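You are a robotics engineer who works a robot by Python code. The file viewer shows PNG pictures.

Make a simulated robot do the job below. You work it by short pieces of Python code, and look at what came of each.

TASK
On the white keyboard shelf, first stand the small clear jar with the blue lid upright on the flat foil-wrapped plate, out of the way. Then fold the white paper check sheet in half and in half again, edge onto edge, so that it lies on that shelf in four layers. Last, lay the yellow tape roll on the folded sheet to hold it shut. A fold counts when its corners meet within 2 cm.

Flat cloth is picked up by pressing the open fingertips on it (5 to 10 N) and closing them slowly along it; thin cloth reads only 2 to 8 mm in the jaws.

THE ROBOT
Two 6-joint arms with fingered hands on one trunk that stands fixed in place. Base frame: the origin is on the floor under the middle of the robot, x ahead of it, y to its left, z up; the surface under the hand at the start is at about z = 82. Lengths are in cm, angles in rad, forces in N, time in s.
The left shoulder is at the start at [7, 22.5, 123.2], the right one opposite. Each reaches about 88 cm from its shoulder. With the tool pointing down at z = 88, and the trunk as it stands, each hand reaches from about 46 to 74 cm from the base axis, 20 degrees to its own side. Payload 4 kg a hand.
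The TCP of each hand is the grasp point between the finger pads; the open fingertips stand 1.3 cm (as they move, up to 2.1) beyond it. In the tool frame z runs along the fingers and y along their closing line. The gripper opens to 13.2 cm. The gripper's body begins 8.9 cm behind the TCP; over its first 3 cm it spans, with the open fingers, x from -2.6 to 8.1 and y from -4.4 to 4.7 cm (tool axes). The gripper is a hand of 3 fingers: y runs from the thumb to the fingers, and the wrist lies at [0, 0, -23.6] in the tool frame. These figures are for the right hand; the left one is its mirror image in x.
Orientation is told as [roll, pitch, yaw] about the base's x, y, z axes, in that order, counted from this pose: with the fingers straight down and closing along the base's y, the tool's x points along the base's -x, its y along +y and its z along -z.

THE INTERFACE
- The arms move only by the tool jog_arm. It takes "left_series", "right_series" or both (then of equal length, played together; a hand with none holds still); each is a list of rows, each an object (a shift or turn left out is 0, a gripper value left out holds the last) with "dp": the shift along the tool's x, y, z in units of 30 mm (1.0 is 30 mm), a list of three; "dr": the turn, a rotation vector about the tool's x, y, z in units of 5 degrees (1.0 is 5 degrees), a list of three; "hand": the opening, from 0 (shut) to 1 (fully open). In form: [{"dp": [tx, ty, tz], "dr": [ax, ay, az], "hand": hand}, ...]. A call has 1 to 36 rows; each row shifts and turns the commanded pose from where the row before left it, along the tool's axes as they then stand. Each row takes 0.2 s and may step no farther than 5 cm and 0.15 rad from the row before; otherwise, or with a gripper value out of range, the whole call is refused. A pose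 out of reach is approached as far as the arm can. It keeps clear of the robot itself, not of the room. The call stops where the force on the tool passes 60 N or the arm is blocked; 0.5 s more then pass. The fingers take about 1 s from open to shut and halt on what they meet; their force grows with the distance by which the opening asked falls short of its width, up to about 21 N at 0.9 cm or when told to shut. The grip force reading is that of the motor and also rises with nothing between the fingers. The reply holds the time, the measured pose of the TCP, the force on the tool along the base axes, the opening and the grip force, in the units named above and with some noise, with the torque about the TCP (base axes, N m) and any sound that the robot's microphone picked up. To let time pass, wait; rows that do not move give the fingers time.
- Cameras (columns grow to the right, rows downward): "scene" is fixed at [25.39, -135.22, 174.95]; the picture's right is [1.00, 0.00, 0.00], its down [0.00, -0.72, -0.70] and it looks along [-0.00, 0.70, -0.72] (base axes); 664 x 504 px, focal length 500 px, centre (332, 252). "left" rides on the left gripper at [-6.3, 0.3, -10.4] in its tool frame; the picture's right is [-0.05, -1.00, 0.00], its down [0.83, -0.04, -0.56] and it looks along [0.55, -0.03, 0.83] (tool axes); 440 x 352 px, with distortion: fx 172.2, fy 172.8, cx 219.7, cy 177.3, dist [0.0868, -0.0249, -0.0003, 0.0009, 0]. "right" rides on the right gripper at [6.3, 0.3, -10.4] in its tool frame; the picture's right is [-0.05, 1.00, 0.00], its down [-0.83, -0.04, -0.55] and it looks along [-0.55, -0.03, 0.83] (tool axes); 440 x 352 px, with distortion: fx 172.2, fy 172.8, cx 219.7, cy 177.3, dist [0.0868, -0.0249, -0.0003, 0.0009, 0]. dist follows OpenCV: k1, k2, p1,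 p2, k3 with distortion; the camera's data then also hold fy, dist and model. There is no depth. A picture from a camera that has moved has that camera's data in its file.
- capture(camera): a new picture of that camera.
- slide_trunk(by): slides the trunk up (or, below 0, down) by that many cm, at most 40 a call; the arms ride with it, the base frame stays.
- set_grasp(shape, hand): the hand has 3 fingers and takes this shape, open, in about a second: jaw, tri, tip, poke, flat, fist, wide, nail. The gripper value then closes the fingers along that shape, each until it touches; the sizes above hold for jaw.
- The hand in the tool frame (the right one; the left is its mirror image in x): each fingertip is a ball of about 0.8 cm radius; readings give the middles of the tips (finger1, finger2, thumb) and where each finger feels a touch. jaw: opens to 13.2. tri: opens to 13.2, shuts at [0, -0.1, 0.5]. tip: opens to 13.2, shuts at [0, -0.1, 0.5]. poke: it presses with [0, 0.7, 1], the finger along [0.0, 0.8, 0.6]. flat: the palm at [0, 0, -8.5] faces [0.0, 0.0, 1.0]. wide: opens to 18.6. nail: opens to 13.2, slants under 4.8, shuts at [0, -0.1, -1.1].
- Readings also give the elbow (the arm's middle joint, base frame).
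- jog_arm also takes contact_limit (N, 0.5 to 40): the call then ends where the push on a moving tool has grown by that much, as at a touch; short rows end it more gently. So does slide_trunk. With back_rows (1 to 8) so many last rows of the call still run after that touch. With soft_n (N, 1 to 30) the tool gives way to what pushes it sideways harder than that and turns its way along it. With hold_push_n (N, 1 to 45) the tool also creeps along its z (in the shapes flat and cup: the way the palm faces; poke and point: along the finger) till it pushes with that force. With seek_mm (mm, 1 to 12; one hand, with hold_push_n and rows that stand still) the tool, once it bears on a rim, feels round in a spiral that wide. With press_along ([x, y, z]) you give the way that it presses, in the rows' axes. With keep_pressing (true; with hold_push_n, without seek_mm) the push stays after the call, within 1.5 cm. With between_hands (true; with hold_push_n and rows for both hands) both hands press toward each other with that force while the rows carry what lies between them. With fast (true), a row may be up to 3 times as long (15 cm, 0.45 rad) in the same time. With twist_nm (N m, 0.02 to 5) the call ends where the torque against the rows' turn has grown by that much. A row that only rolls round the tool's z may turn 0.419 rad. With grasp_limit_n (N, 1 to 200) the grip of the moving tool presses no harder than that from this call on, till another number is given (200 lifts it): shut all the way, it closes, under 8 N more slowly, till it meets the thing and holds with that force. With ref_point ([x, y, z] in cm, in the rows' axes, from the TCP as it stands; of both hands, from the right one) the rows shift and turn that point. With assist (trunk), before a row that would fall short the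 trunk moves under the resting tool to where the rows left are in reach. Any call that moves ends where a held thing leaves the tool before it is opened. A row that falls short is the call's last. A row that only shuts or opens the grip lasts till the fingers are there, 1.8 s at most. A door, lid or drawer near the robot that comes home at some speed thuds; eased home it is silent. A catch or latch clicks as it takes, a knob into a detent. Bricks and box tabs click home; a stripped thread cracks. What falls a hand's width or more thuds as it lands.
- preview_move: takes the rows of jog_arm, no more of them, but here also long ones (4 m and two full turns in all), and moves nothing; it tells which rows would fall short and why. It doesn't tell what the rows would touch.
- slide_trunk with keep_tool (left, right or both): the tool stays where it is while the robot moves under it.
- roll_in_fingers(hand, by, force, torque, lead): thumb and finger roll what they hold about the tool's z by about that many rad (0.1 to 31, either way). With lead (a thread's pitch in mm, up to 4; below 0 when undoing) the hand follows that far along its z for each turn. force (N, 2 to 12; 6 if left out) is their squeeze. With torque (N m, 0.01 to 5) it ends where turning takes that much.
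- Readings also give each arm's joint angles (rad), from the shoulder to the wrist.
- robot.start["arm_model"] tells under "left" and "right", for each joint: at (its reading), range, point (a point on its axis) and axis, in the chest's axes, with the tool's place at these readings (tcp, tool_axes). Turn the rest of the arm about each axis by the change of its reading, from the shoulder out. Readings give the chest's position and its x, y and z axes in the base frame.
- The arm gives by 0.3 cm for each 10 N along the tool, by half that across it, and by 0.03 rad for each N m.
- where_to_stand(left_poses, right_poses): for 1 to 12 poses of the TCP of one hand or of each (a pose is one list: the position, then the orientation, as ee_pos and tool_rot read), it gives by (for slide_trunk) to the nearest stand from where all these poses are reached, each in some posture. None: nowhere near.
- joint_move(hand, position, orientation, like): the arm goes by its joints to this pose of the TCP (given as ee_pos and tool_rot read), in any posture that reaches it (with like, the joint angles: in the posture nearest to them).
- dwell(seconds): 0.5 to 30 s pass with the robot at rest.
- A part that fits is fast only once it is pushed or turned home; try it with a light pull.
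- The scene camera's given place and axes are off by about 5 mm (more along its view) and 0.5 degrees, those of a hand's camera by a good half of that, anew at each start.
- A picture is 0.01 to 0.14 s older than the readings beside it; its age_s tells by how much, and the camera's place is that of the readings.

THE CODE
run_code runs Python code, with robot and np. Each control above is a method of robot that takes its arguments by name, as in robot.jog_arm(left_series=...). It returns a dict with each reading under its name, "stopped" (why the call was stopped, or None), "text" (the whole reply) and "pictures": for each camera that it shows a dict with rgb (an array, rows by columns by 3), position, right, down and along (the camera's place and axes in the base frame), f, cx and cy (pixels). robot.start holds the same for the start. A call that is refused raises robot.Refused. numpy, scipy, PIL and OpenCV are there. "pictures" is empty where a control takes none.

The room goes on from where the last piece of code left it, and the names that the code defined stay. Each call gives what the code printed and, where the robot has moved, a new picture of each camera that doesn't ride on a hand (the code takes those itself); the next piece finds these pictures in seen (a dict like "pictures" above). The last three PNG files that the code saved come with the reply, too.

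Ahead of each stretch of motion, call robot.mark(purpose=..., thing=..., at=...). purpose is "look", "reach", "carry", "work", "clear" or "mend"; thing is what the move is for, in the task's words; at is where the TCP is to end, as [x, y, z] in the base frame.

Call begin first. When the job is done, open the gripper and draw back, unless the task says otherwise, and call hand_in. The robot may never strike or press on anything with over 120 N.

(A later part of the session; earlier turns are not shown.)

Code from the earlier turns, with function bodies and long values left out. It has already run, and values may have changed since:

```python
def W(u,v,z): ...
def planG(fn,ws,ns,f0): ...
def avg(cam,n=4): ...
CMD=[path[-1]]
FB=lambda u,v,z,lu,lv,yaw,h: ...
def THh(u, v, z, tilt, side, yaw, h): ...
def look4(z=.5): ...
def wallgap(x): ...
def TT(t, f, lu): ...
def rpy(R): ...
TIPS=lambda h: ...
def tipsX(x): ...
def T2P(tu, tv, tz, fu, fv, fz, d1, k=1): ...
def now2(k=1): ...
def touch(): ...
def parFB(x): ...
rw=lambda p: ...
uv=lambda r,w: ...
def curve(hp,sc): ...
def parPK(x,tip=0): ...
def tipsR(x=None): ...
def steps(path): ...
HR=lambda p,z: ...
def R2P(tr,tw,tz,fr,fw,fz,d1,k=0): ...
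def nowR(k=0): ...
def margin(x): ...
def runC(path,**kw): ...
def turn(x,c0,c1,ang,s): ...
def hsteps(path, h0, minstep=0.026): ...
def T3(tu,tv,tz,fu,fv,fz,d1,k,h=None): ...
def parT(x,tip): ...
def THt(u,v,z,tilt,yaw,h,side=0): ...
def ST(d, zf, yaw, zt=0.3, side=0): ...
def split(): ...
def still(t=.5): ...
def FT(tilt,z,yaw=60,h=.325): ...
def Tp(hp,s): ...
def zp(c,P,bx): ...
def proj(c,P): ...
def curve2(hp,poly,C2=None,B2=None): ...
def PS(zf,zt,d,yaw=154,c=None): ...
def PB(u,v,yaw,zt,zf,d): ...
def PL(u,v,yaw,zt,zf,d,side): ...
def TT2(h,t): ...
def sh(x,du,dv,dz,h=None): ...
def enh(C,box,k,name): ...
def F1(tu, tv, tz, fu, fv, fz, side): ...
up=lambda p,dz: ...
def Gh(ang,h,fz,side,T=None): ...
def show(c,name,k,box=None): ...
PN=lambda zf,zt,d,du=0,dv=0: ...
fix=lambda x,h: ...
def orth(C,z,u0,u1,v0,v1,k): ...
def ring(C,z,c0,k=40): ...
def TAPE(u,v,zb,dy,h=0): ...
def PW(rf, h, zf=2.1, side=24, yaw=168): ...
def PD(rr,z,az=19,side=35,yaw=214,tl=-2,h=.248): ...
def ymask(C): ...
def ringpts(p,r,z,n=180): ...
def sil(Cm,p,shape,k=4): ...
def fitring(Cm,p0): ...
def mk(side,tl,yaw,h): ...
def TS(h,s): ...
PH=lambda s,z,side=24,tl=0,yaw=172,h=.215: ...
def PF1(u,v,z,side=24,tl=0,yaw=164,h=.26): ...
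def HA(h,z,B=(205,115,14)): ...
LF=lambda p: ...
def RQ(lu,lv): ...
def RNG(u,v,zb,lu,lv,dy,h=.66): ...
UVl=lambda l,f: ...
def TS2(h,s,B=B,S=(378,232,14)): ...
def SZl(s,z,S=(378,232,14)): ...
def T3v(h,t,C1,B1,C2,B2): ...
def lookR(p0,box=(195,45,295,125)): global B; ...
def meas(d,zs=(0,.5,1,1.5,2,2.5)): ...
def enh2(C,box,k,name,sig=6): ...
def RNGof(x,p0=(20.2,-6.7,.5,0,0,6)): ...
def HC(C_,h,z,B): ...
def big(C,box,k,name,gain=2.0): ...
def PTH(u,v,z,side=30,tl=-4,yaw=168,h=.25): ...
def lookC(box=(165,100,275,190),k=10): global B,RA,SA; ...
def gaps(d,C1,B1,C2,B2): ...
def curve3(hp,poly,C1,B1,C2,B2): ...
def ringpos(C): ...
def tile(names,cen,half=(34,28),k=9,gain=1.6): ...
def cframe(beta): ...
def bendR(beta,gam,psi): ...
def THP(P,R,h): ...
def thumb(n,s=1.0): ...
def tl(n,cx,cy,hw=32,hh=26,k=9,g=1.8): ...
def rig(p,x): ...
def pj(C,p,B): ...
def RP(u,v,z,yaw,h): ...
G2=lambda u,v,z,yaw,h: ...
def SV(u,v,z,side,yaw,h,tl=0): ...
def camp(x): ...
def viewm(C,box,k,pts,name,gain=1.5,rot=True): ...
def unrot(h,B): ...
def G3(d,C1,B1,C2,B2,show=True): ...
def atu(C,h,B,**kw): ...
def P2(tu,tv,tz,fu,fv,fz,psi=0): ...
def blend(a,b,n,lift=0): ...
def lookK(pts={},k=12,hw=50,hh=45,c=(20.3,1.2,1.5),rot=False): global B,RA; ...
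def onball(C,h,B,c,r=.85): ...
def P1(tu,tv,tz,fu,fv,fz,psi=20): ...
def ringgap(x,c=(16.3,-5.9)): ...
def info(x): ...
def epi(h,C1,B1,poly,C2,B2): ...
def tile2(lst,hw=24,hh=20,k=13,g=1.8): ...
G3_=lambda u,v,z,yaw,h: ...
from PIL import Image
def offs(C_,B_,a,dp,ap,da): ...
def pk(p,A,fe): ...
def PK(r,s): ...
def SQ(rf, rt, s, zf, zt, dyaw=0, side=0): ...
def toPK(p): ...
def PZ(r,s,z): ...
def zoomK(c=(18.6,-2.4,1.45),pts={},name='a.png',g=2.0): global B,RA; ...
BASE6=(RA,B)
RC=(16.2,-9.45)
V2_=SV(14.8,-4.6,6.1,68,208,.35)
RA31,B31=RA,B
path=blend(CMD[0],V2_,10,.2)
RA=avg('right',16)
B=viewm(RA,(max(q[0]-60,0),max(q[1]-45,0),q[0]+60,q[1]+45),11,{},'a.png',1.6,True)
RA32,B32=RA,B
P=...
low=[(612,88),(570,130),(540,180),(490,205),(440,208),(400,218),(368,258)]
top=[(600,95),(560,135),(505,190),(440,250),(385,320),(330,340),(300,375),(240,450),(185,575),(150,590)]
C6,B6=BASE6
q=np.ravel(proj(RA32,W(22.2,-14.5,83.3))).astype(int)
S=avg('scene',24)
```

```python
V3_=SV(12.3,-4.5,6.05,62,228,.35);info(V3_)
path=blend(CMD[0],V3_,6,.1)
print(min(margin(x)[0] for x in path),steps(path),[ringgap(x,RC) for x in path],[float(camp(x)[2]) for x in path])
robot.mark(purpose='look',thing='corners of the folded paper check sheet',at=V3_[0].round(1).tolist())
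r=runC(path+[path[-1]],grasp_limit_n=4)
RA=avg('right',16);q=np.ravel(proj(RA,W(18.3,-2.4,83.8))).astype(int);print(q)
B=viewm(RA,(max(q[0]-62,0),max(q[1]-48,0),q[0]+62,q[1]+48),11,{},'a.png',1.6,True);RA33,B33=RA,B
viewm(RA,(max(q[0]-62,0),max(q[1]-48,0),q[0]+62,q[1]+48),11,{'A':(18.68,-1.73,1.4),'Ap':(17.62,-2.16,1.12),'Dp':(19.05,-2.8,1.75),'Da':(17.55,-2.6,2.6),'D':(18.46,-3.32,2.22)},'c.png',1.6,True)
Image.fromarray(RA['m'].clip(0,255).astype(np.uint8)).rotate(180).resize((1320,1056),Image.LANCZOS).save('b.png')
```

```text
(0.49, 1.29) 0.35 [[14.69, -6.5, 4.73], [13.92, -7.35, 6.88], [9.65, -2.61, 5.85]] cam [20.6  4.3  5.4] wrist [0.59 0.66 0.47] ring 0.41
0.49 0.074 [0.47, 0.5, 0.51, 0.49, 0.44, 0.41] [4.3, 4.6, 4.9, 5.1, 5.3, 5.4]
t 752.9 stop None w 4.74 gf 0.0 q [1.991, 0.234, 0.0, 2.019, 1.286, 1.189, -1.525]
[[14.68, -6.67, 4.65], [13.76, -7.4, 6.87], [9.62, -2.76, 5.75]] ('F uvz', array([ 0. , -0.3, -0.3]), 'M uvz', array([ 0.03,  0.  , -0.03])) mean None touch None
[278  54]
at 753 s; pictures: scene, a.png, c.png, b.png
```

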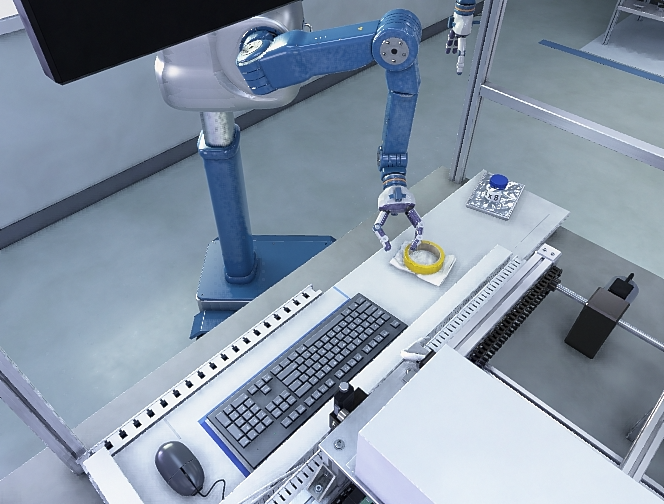

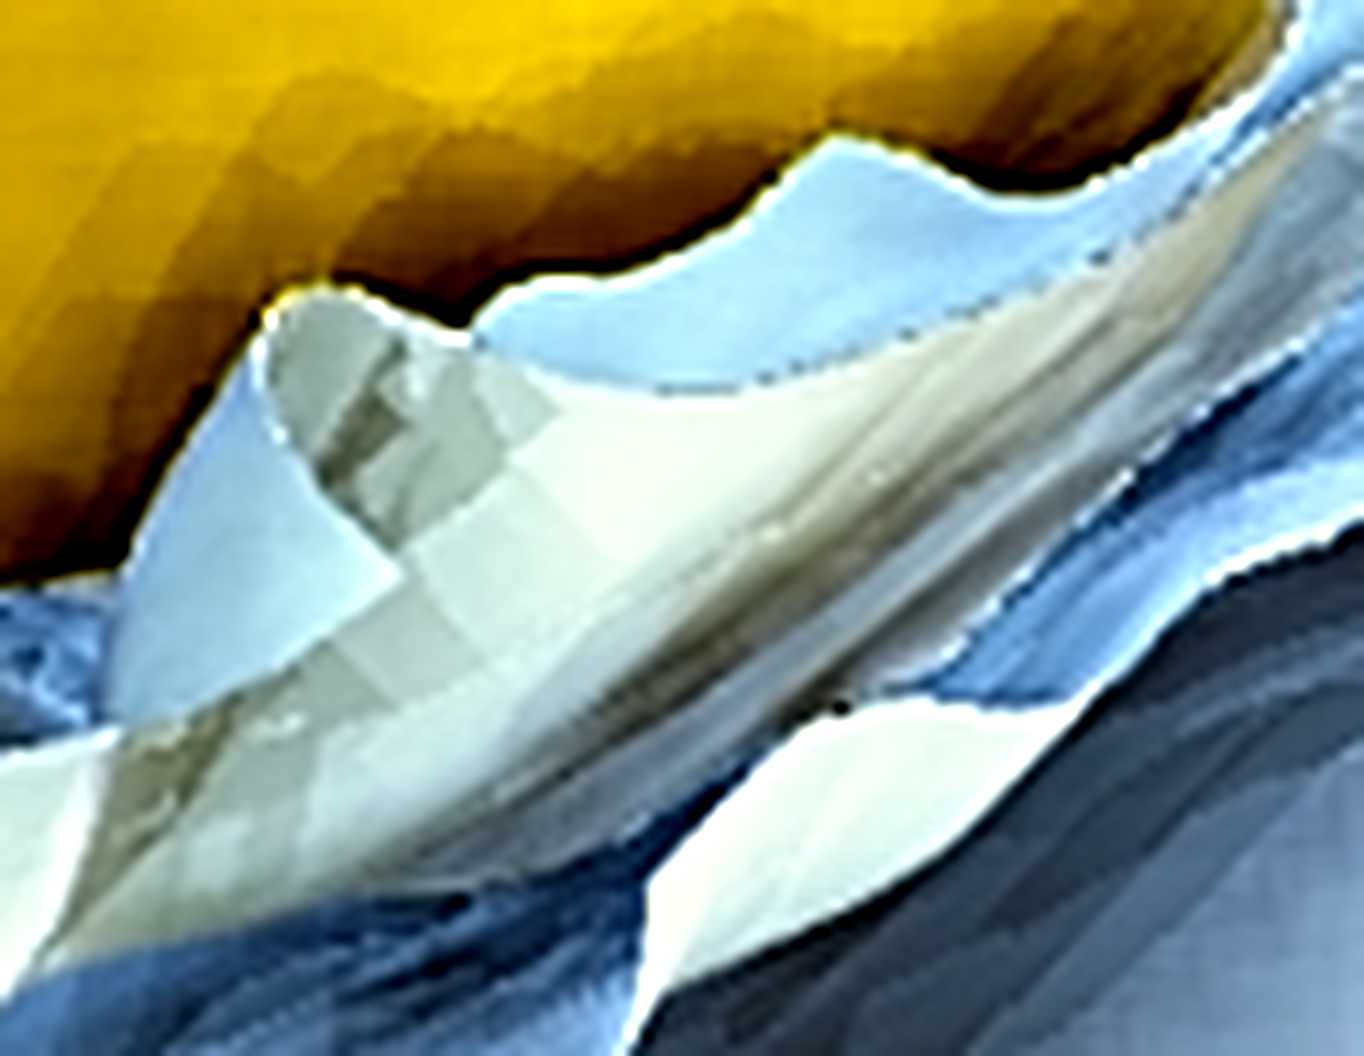

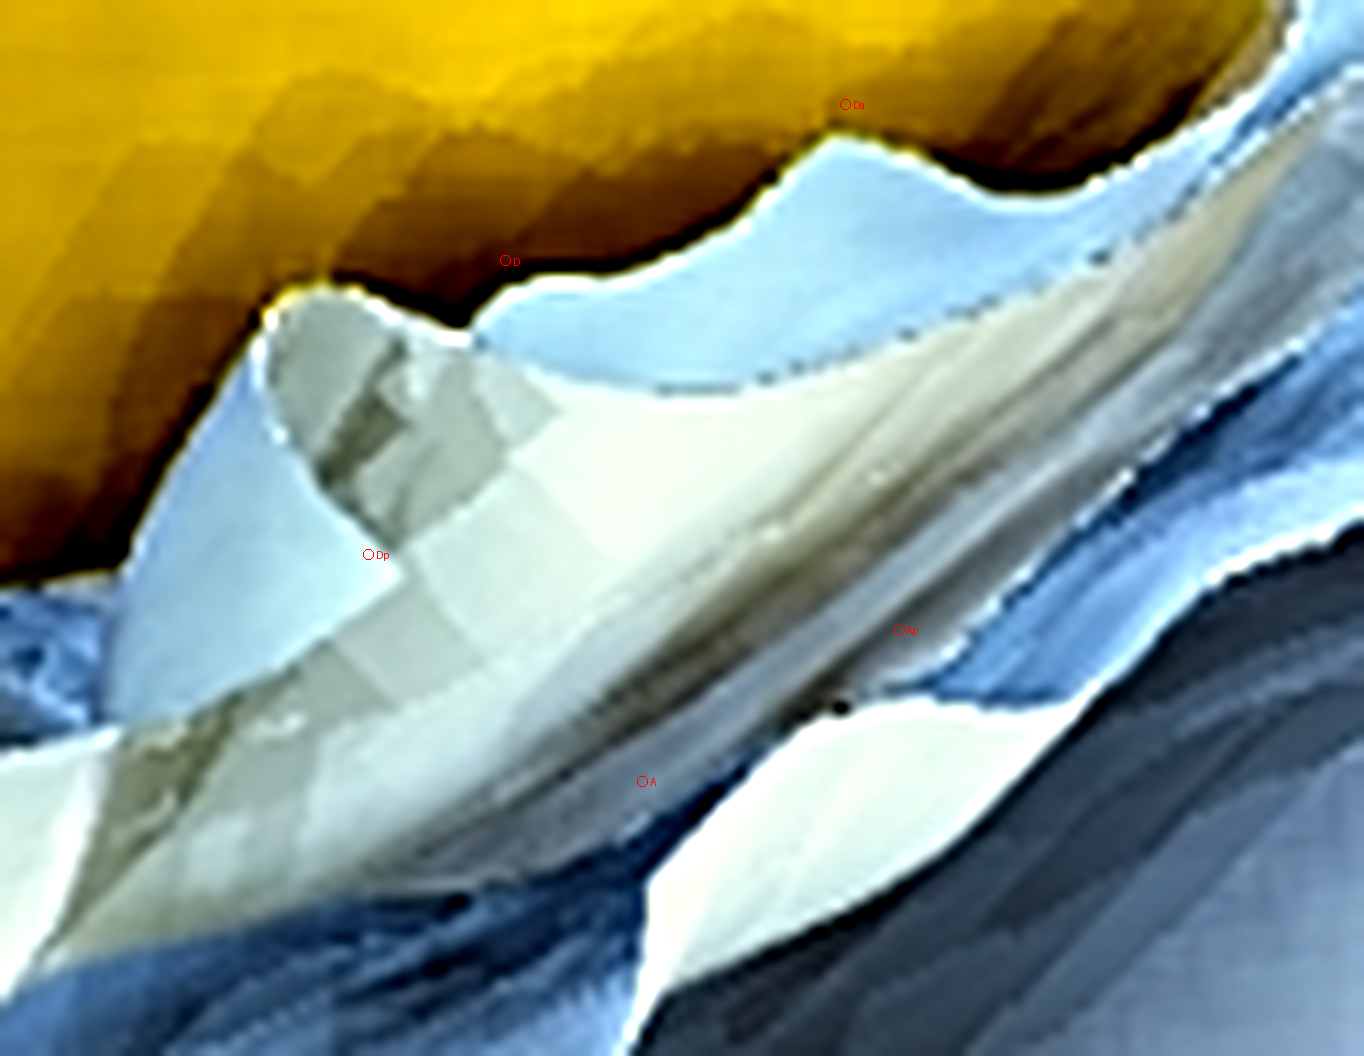

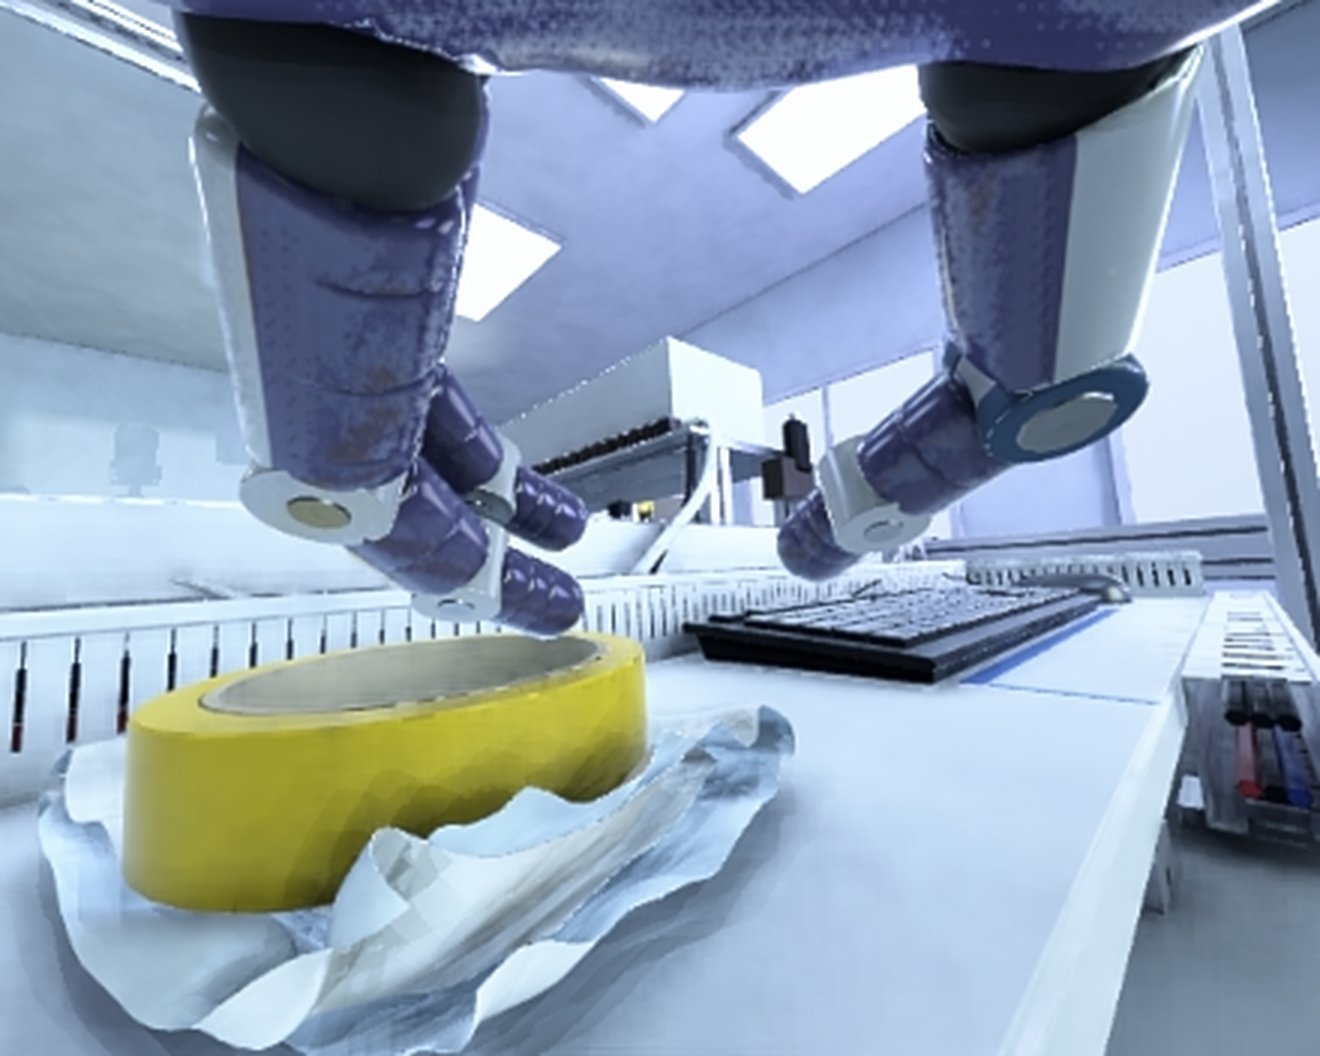

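```python
from scipy.optimize import least_squares
VW={'top':(RA31,B31),'low':(RA32,B32),'front':(RA33,B33),'far':BASE6}
OBS={'A':{'top':(715,550),'front':(650,890),'far':(575,325)},
'Ap':{'top':(622,345),'low':(768,490),'front':(935,672)},
'Dp':{'top':(492,480),'low':(470,418),'front':(403,575),'far':(755,550)},
'Da':{'top':(598,110),'low':(612,88),'front':(835,135),'far':(330,255)},
'D':{'low':(400,218),'front':(520,282),'far':(600,580)}}
def bundle(VW,OBS,x0,sig=.08):
    ks=list(OBS);vs=list(VW)
    def res(x):
        Pp=x[:3*len(ks)].reshape(-1,3);of=x[3*len(ks):].reshape(-1,3);o=[]
        for i,k in enumerate(ks):
            for v,h in OBS[k].items():
                C_,B_=VW[v];o+=list((pj(C_,Pp[i]+of[vs.index(v)],B_)-unrot(h,B_))/B_[2]/.7)
        return np.r_[o,of.ravel()/sig]
    s=least_squares(res,np.r_[np.ravel([x0[k] for k in ks]),np.zeros(3*len(vs))]);Pp=s.x[:3*len(ks)].reshape(-1,3)
    print('cost',round(s.cost,1),s.x[3*len(ks):].reshape(-1,3).round(2).tolist())
    for i,k in enumerate(ks): print(k,Pp[i].round(2))
    for i in range(len(ks)):
        for j in range(i+1,len(ks)): print(ks[i],ks[j],'3D %.2f 2D %.2f'%(np.linalg.norm(Pp[i]-Pp[j]),np.linalg.norm((Pp[i]-Pp[j])[:2])))
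    return dict(zip(ks,Pp))
X0={'A':(18.68,-1.73,1.2),'Ap':(17.62,-2.16,1.12),'Dp':(19.05,-2.8,1.75),'Da':(17.55,-2.6,2.6),'D':(18.46,-3.32,2.22)}
PP=bundle(VW,OBS,X0)
q=np.ravel(proj(RA32,W(18.4,-2.4,83.5))).astype(int)
viewm(RA32,(max(q[0]-60,0),max(q[1]-45,0),q[0]+60,q[1]+45),11,PP,'a.png',1.6,True)
```

```text
cost 16.0 [[0.02, 0.04, 0.02], [-0.03, -0.04, 0.0], [-0.02, -0.01, -0.08], [0.03, 0.01, 0.05]]
A [18.68 -1.72  1.21]
Ap [17.51 -2.16  1.03]
Dp [18.98 -2.83  1.71]
Da [17.55 -2.61  2.58]
D [18.41 -3.33  2.2 ]
A Ap 3D 1.26 2D 1.25
A Dp 3D 1.25 2D 1.15
A Da 3D 1.99 2D 1.44
A D 3D 1.91 2D 1.63
Ap Dp 3D 1.74 2D 1.61
Ap Da 3D 1.61 2D 0.46
Ap D 3D 1.88 2D 1.48
Dp Da 3D 1.69 2D 1.44
Dp D 3D 0.90 2D 0.75
Da D 3D 1.18 2D 1.12
at 753 s; pictures: a.png
```

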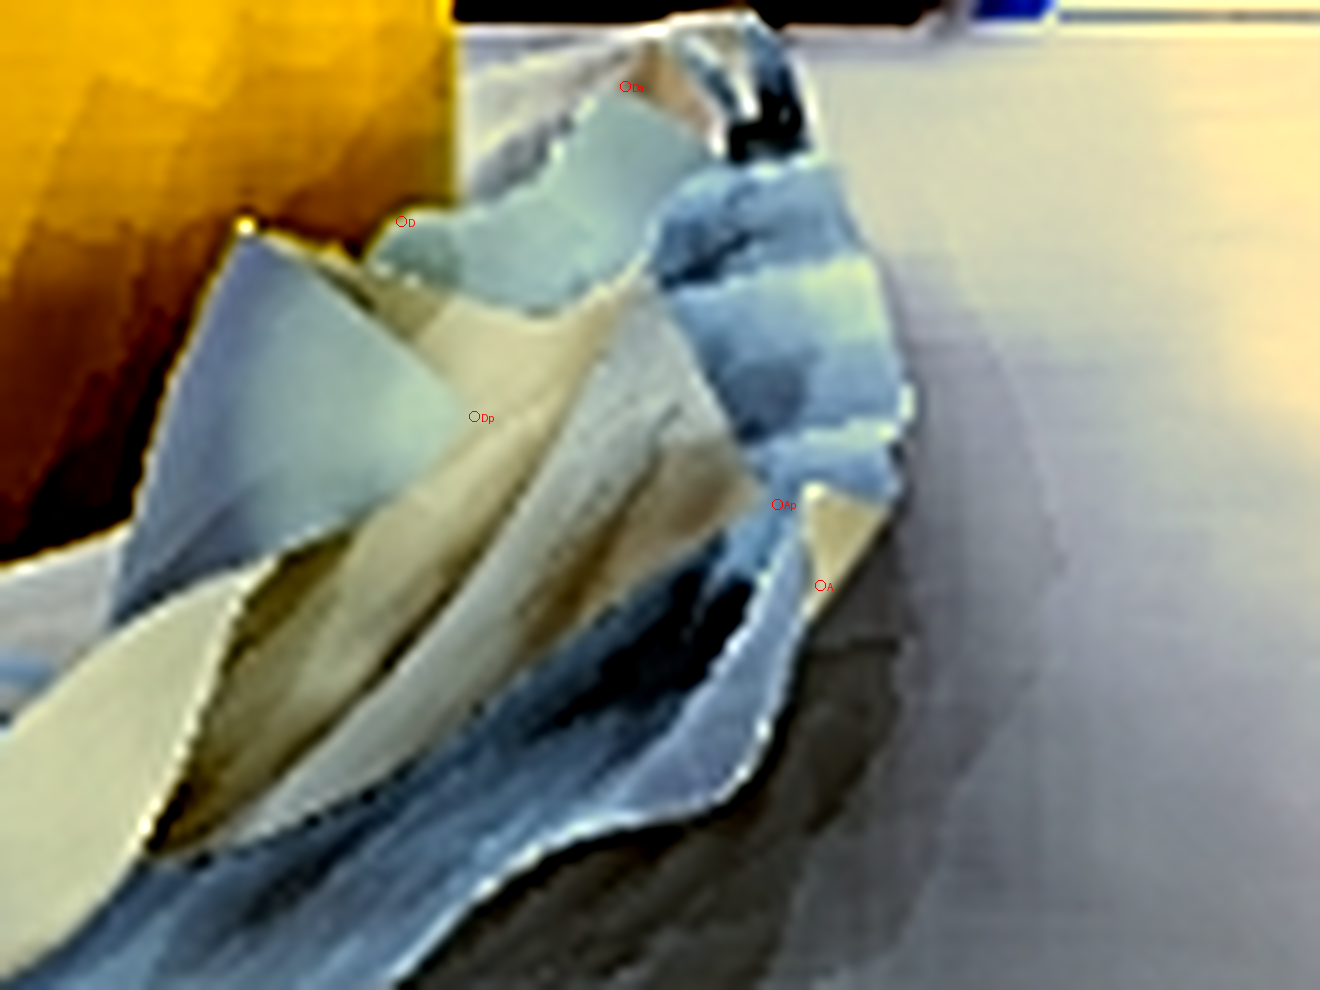

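```python
print(fitring(RA31,np.array([16.2,-9.45,1.1,0,0])))
xg=G3_(16.2,-9.35,3.4,213,.86)
path=blend(CMD[0],xg,12,1.3)+planG(G3_,[(16.2,-9.35,1.15,213,.80),(16.2,-9.35,1.15,213,.78)],[5,1],(16.2,-9.35,3.4,213,.86))
print(min(margin(x)[0] for x in path),steps(path),[ringgap(x,RC) for x in path],min(wallgap(x) for x in path))
PATH=path
```

```text
(array([16.25, -9.48,  1.14, -0.11,  0.58]), 144)
0.34 0.101 [0.63, 0.93, 1.27, 1.59, 1.83, 1.96, 1.95, 1.81, 1.58, 1.37, 1.38, 1.53, 1.03, 0.72, 0.57, 0.48, 0.37, 0.24] 3.72
at 753 s; pictures: none, as the robot has not moved
```

```python
gu,gv=16.15,-9.42
xg=G3_(gu,gv,3.4,213,.86)
path=blend(CMD[0],xg,12,1.3)+planG(G3_,[(gu,gv,1.15,213,.80),(gu,gv,1.15,213,.78)],[5,1],(gu,gv,3.4,213,.86))
robot.mark(purpose='reach',thing='yellow tape roll',at=path[-1][0].round(1).tolist())
r=runC(path+[G3_(gu,gv,1.15,213,h) for h in (.74,.70,.66,.66)],grasp_limit_n=4)
lookK(c=(18,-2.5,1.5),hw=50,hh=45,k=11);BASE7=(RA,B)
print(fitring(RA,np.array([16.25,-9.45,1.15,0,0])))
Image.open('a.png').save('c.png')
if 9.2<r['right_gripper_width']<9.6:
    path=planG(G3_,[(gu,gv,3.3,213,.66)],[6],(gu,gv,1.15,213,.66))
    robot.mark(purpose='carry',thing='yellow tape roll',at=path[-1][0].round(1).tolist())
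    r=runC(path+[path[-1]],grasp_limit_n=4)
    lookK(c=(18,-2.5,1.5),hw=50,hh=45,k=11)
    print(fitring(RA,np.array([16.25,-9.45,3.2,0,0])))
    S=avg('scene',6);BS=big(S,(421-60,256-45,421+60,256+45),8,'b.png',1.3)
```

```text
t 758.0 stop None w 9.47 gf 3.8 q [2.288, 0.799, 0.0, 1.655, 2.053, 0.689, -2.665]
[[20.0, -13.58, 3.05], [18.05, -14.89, 3.36], [12.99, -4.86, 3.27]] ('F uvz', array([0.6, 1. , 0.5]), 'M uvz', array([-0.04,  0.02, -0.01])) mean [0.07, 0.09, -0.02] touch [[1.13, 4.9, 0.5], [-1.13, 4.78, 0.48], [0.05, -5.05, 0.33]]
(array([16.17, -9.44,  1.16,  0.07,  0.91]), 292)
t 759.6 stop None w 9.48 gf 3.9 q [2.356, 0.826, 0.0, 1.679, 2.028, 0.747, -2.66]
[[19.95, -13.69, 5.06], [17.96, -14.89, 5.44], [12.9, -4.86, 5.31]] ('F uvz', array([ 0.5,  0.6, -0.9]), 'M uvz', array([0.01, 0.01, 0.02])) mean None touch [[1.17, 4.96, 0.52], [-1.01, 4.88, 0.51], [0.09, -5.02, 0.23]]
(array([16.23, -9.64,  3.18, -0.21,  0.59]), 294)
at 760 s; pictures: scene, c.png, a.png, b.png
```

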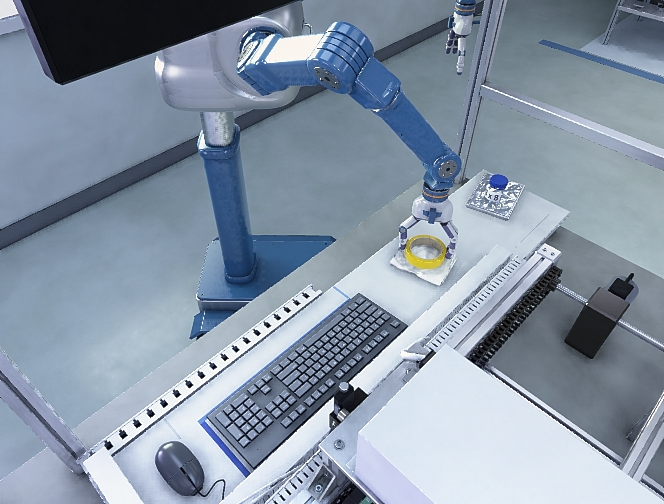

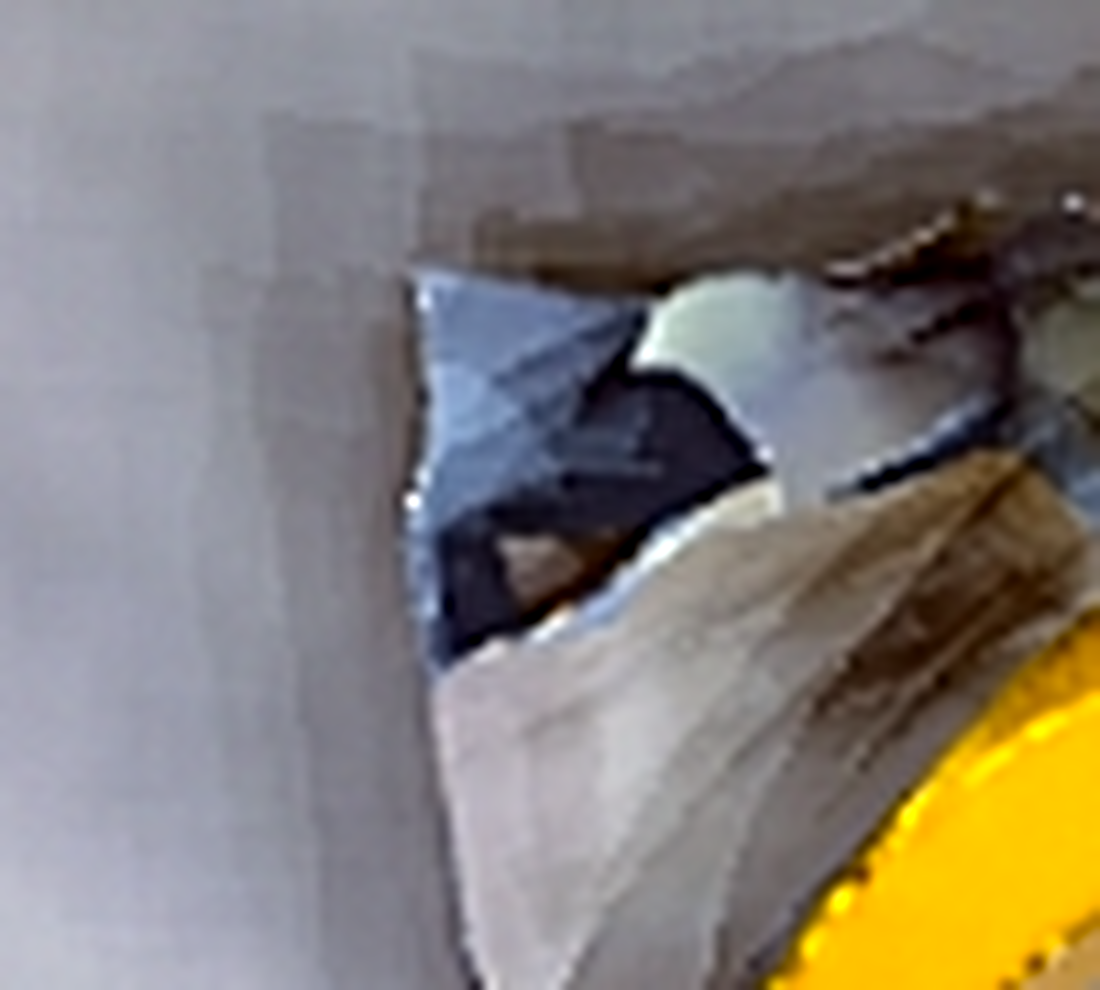

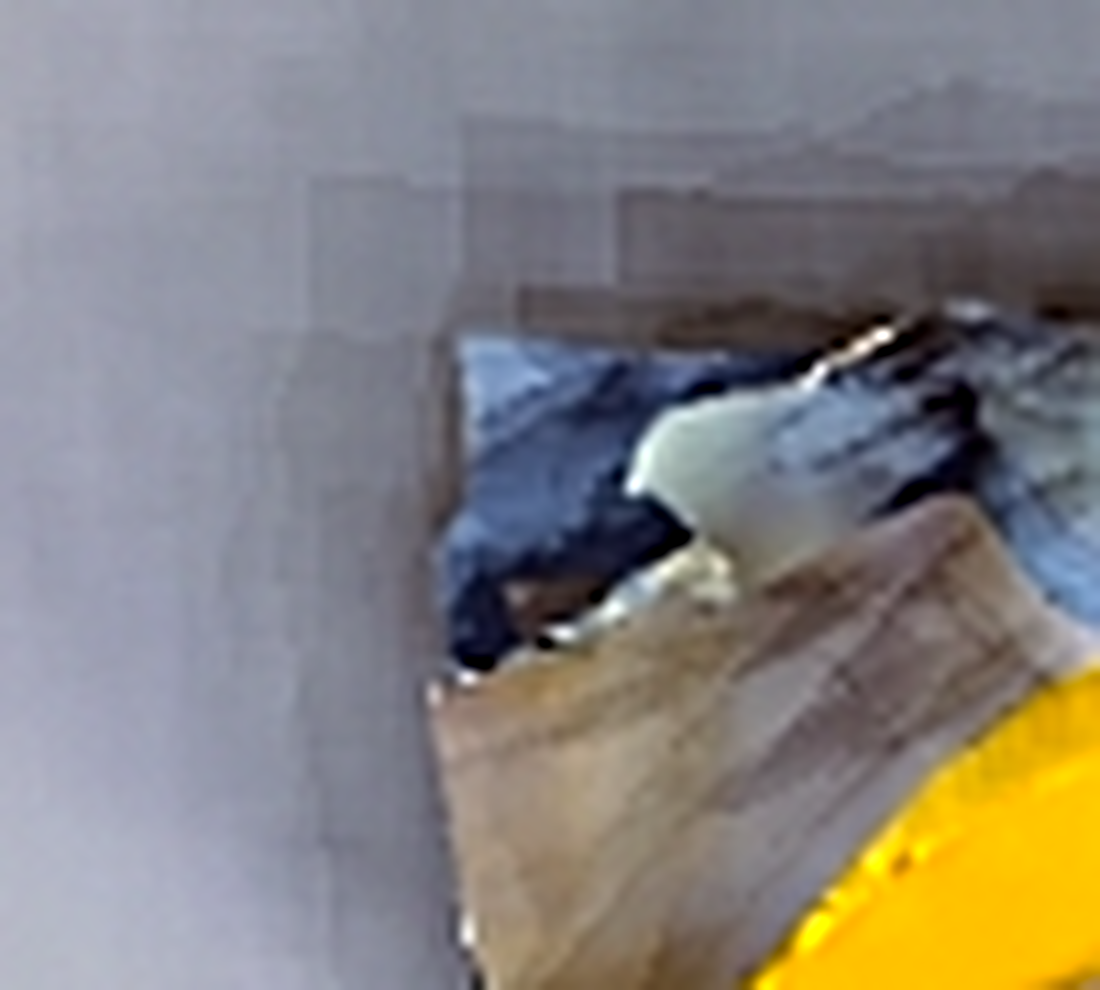

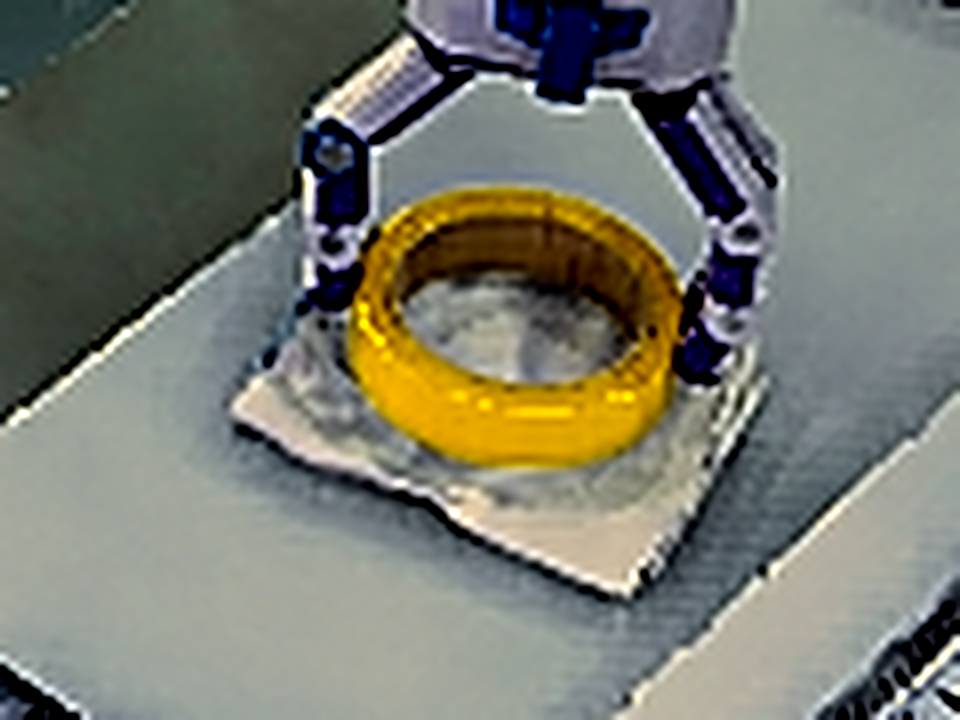

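```python
path=planG(G3_,[(15.88,-8.3,3.0,213,.66),(15.85,-8.22,2.0,213,.66),(15.85,-8.22,1.22,213,.66)],[3,3,4],(gu,gv,3.3,213,.66))
robot.mark(purpose='carry',thing='yellow tape roll',at=path[-1][0].round(1).tolist())
r=runC(path+[path[-1]]*2,grasp_limit_n=4)
lookK(c=(18,-2.5,1.5),hw=50,hh=45,k=11);BASE8=(RA,B)
print(fitring(RA,np.array([15.9,-8.3,1.2,0,0])))
Image.fromarray(RA['m'].clip(0,255).astype(np.uint8)).resize((1320,1056),Image.LANCZOS).save('c.png')
S=avg('scene',8);BS=big(S,(421-60,256-45,421+60,256+45),8,'b.png',1.3)
```

```text
t 762.1 stop None w 9.47 gf 3.9 q [2.318, 0.831, 0.0, 1.712, 1.97, 0.696, -2.595]
[[19.84, -12.45, 2.94], [17.85, -13.65, 3.33], [12.77, -3.62, 3.21]] ('F uvz', array([ 0. , -0.3,  0.6]), 'M uvz', array([-0.  , -0.01,  0.04])) mean [0.05, 0.0, 0.57] touch [[1.03, 4.88, 0.43], [-1.1, 4.92, 0.47], [0.1, -5.0, 0.34]]
(array([15.87, -8.29,  1.07,  0.03,  0.24]), 303)
at 762 s; pictures: scene, a.png, c.png, b.png
```

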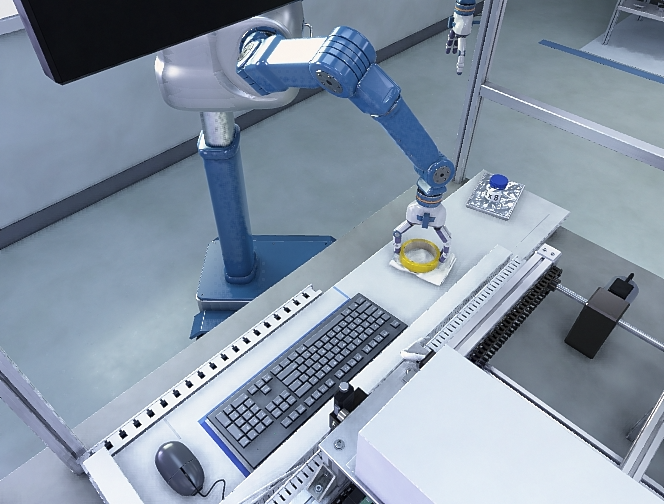

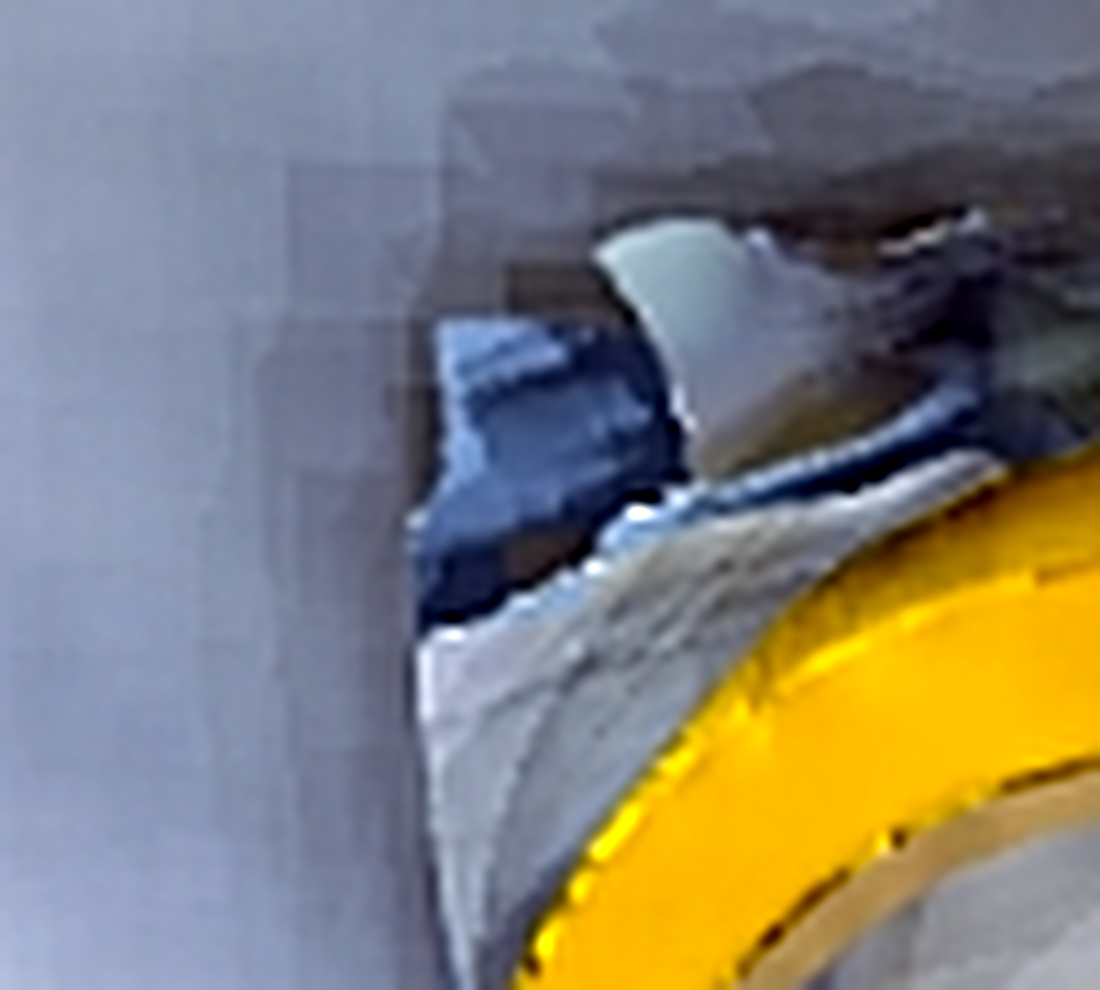

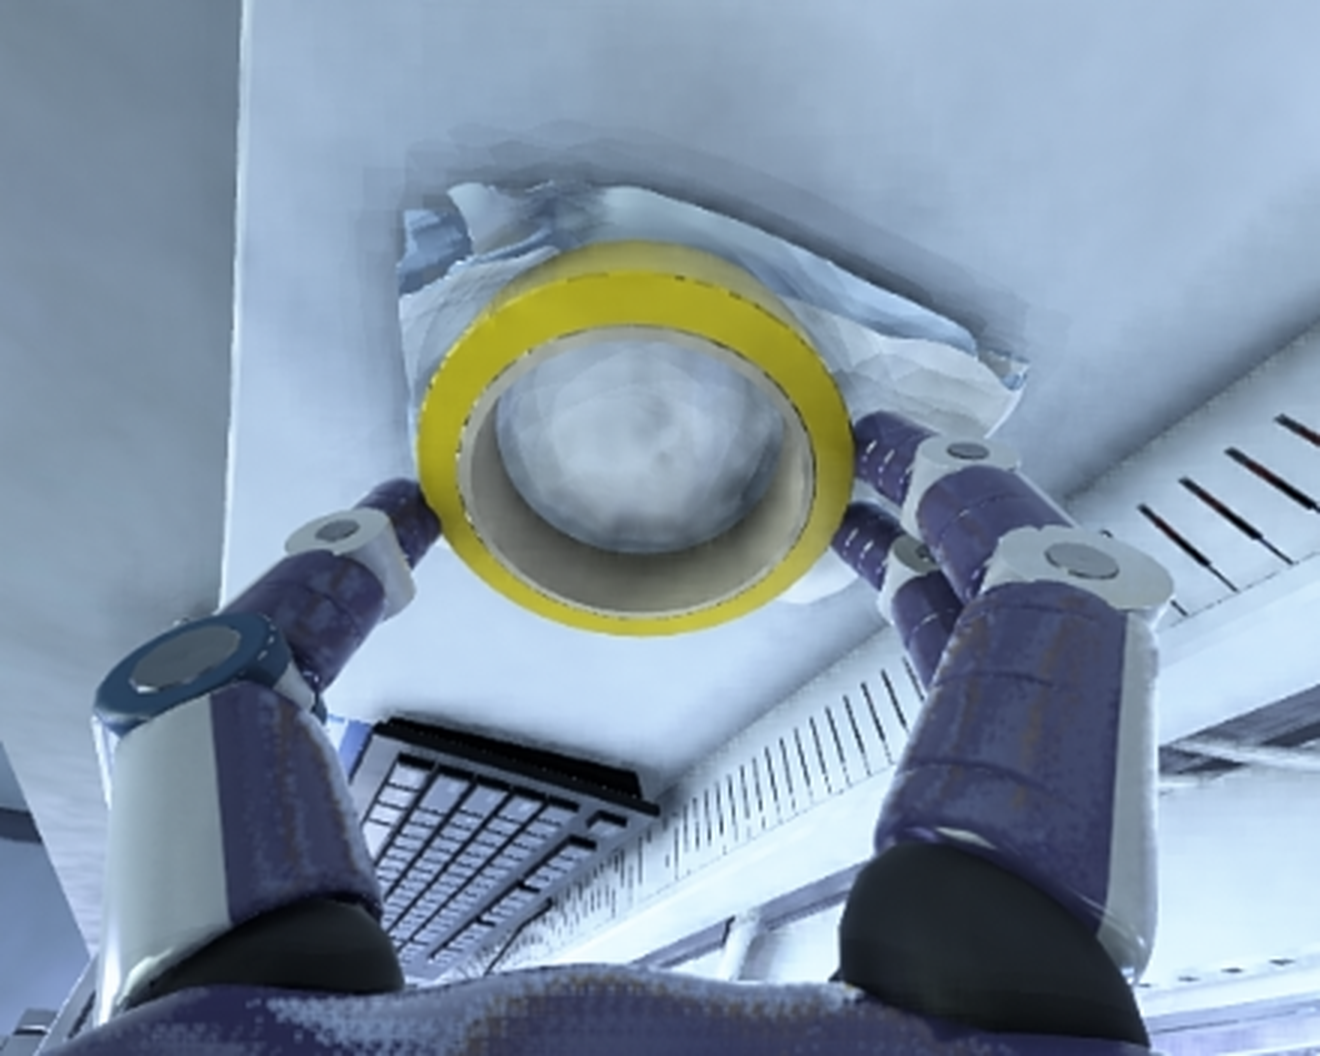

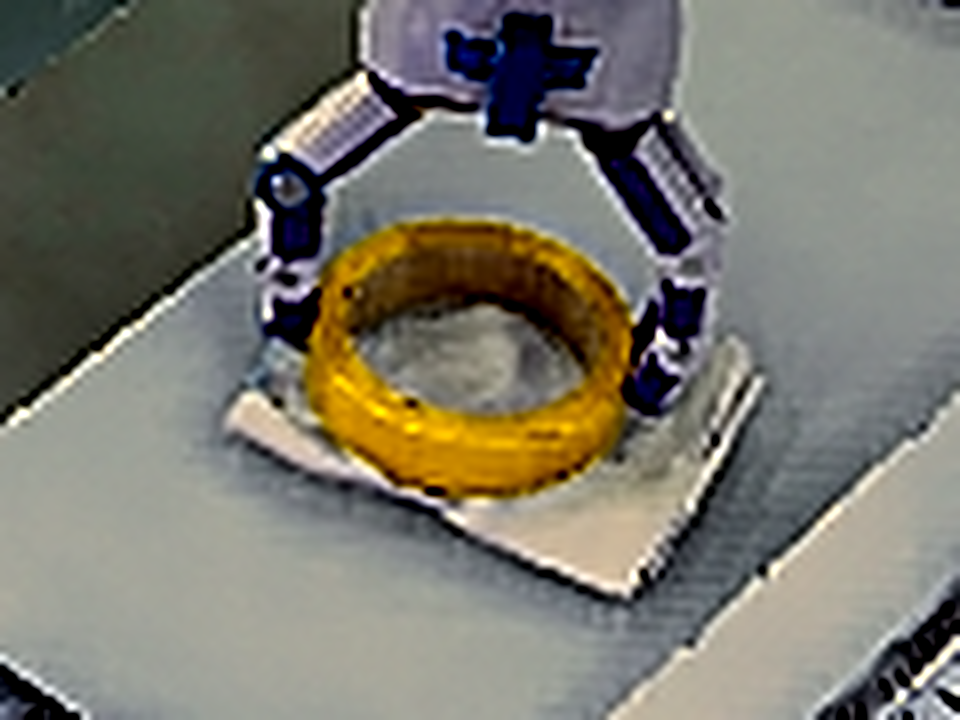

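```python
def rel(C_,B_,d):
    P={k:np.array(HC(C_,h,z,B_)+[z]) for k,(h,z) in d.items()}
    print({k:(v-np.r_[P['A'][:2],0]).round(2).tolist() for k,v in P.items()},'A',P['A'])
    ks=list(P);print({a+'-'+b:round(float(np.linalg.norm(P[a]-P[b])),2) for i,a in enumerate(ks) for b in ks[i+1:]})
rel(*BASE7,{'A':((415,272),1.2),'Ap':((497,537),1.03),'Dp':((632,370),1.71),'Da':((437,680),2.58)})
for zd,za in ((1.7,2.3),(1.4,2.0),(1.1,1.8)):
    rel(*BASE8,{'A':((440,320),1.2),'Ap':((503,548),1.0),'Dp':((597,255),zd),'Da':((418,640),za)})
S=avg('scene',24);BS=big(S,(421+15,256-15,421+50,256+15),28,'c.png',1.6)
r=robot.dwell(seconds=1);print(r.get('right_mean force'),r['right_ee_pos'])
```

```text
{'A': [0.0, 0.0, 1.2], 'Ap': [-1.16, -0.47, 1.03], 'Dp': [0.32, -1.15, 1.71], 'Da': [-1.29, -0.79, 2.58]} A [18.59 -1.6   1.2 ]
{'A-Ap': 1.26, 'A-Dp': 1.3, 'A-Da': 2.05, 'Ap-Dp': 1.76, 'Ap-Da': 1.59, 'Dp-Da': 1.87}
{'A': [0.0, 0.0, 1.2], 'Ap': [-1.05, -0.47, 1.0], 'Dp': [0.88, -0.73, 1.7], 'Da': [-1.15, -0.46, 2.3]} A [18.45 -1.69  1.2 ]
{'A-Ap': 1.17, 'A-Dp': 1.25, 'A-Da': 1.66, 'Ap-Dp': 2.07, 'Ap-Da': 1.3, 'Dp-Da': 2.13}
{'A': [0.0, 0.0, 1.2], 'Ap': [-1.05, -0.47, 1.0], 'Dp': [0.78, -0.67, 1.4], 'Da': [-1.31, -0.39, 2.0]} A [18.45 -1.69  1.2 ]
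{'A-Ap': 1.17, 'A-Dp': 1.05, 'A-Da': 1.58, 'Ap-Dp': 1.88, 'Ap-Da': 1.04, 'Dp-Da': 2.19}
{'A': [0.0, 0.0, 1.2], 'Ap': [-1.05, -0.47, 1.0], 'Dp': [0.69, -0.61, 1.1], 'Da': [-1.41, -0.34, 1.8]} A [18.45 -1.69  1.2 ]
{'A-Ap': 1.17, 'A-Dp': 0.93, 'A-Da': 1.57, 'Ap-Dp': 1.75, 'Ap-Da': 0.89, 'Dp-Da': 2.23}
[0.38, -0.01, 0.19] [47.54, -48.39, 85.79]
at 763 s; pictures: scene, c.png
```

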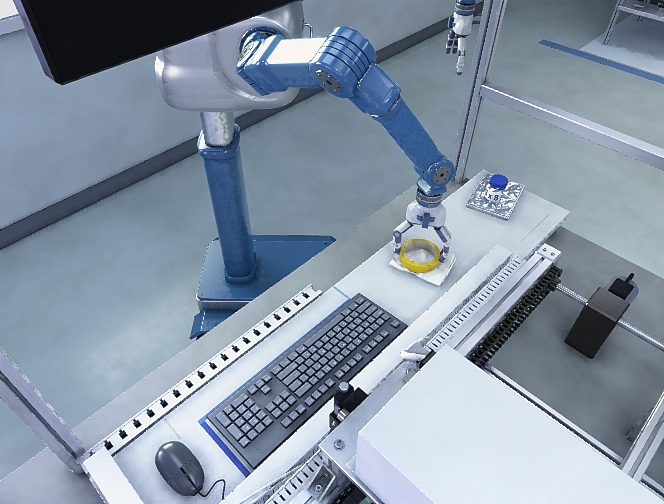

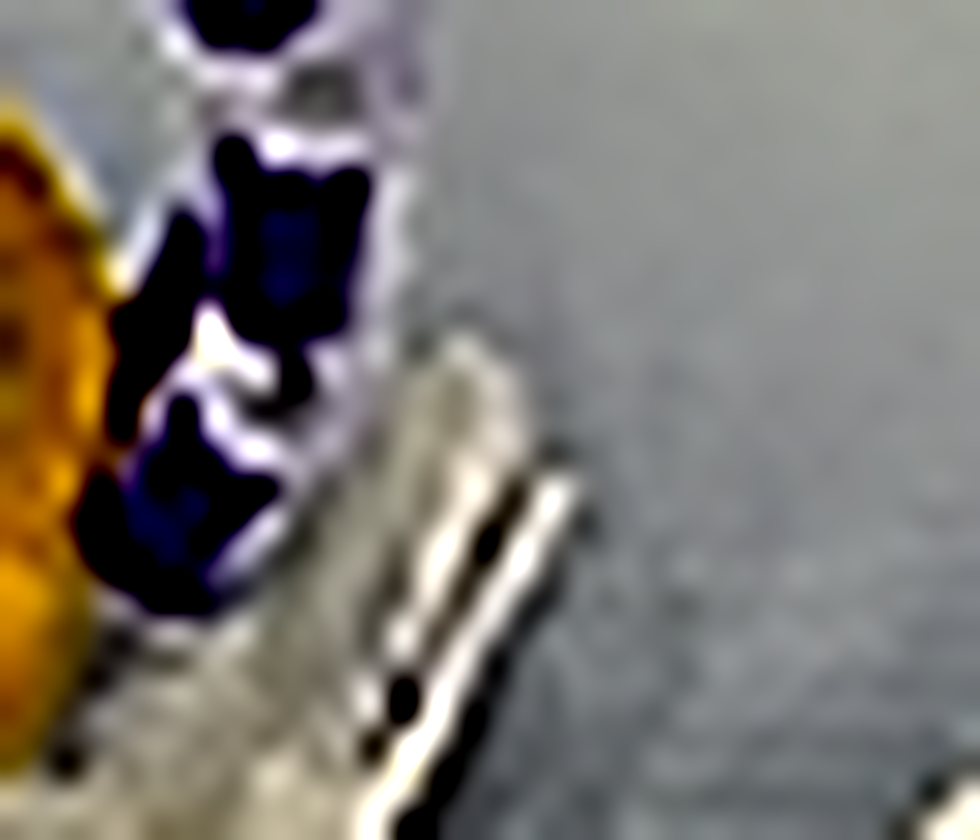

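```python
path=[G3_(15.85,-8.22,1.32,213,.72),G3_(15.85,-8.22,1.36,213,.80),G3_(15.85,-8.22,1.4,213,.85)]+planG(G3_,[(15.85,-8.22,3.2,213,.86)],[4],(15.85,-8.22,1.4,213,.85))
robot.mark(purpose='clear',thing='yellow tape roll',at=path[-1][0].round(1).tolist())
r=runC(path+[path[-1]],grasp_limit_n=4)
lookK(c=(18,-2.5,1.5),hw=42,hh=38,k=13);BASE9=(RA,B)
print(fitring(RA,np.array([15.9,-8.3,1.2,0,0])))
Image.fromarray(RA['m'].clip(0,255).astype(np.uint8)).resize((1320,1056),Image.LANCZOS).save('c.png')
S=avg('scene',8);BS=big(S,(421-60,256-45,421+60,256+45),8,'b.png',1.3)
```

```text
t 765.4 stop None w 11.4 gf 0.1 q [2.384, 0.857, 0.0, 1.731, 1.955, 0.754, -2.601]
[[20.2, -13.21, 4.77], [18.1, -14.45, 5.15], [12.13, -2.95, 5.07]] ('F uvz', array([ 0.8, -0.6, -0.2]), 'M uvz', array([-0.04,  0.  , -0.01])) mean None touch None
(array([16.  , -8.23,  0.99,  0.83, -1.83]), 290)
at 765 s; pictures: scene, a.png, c.png, b.png
```

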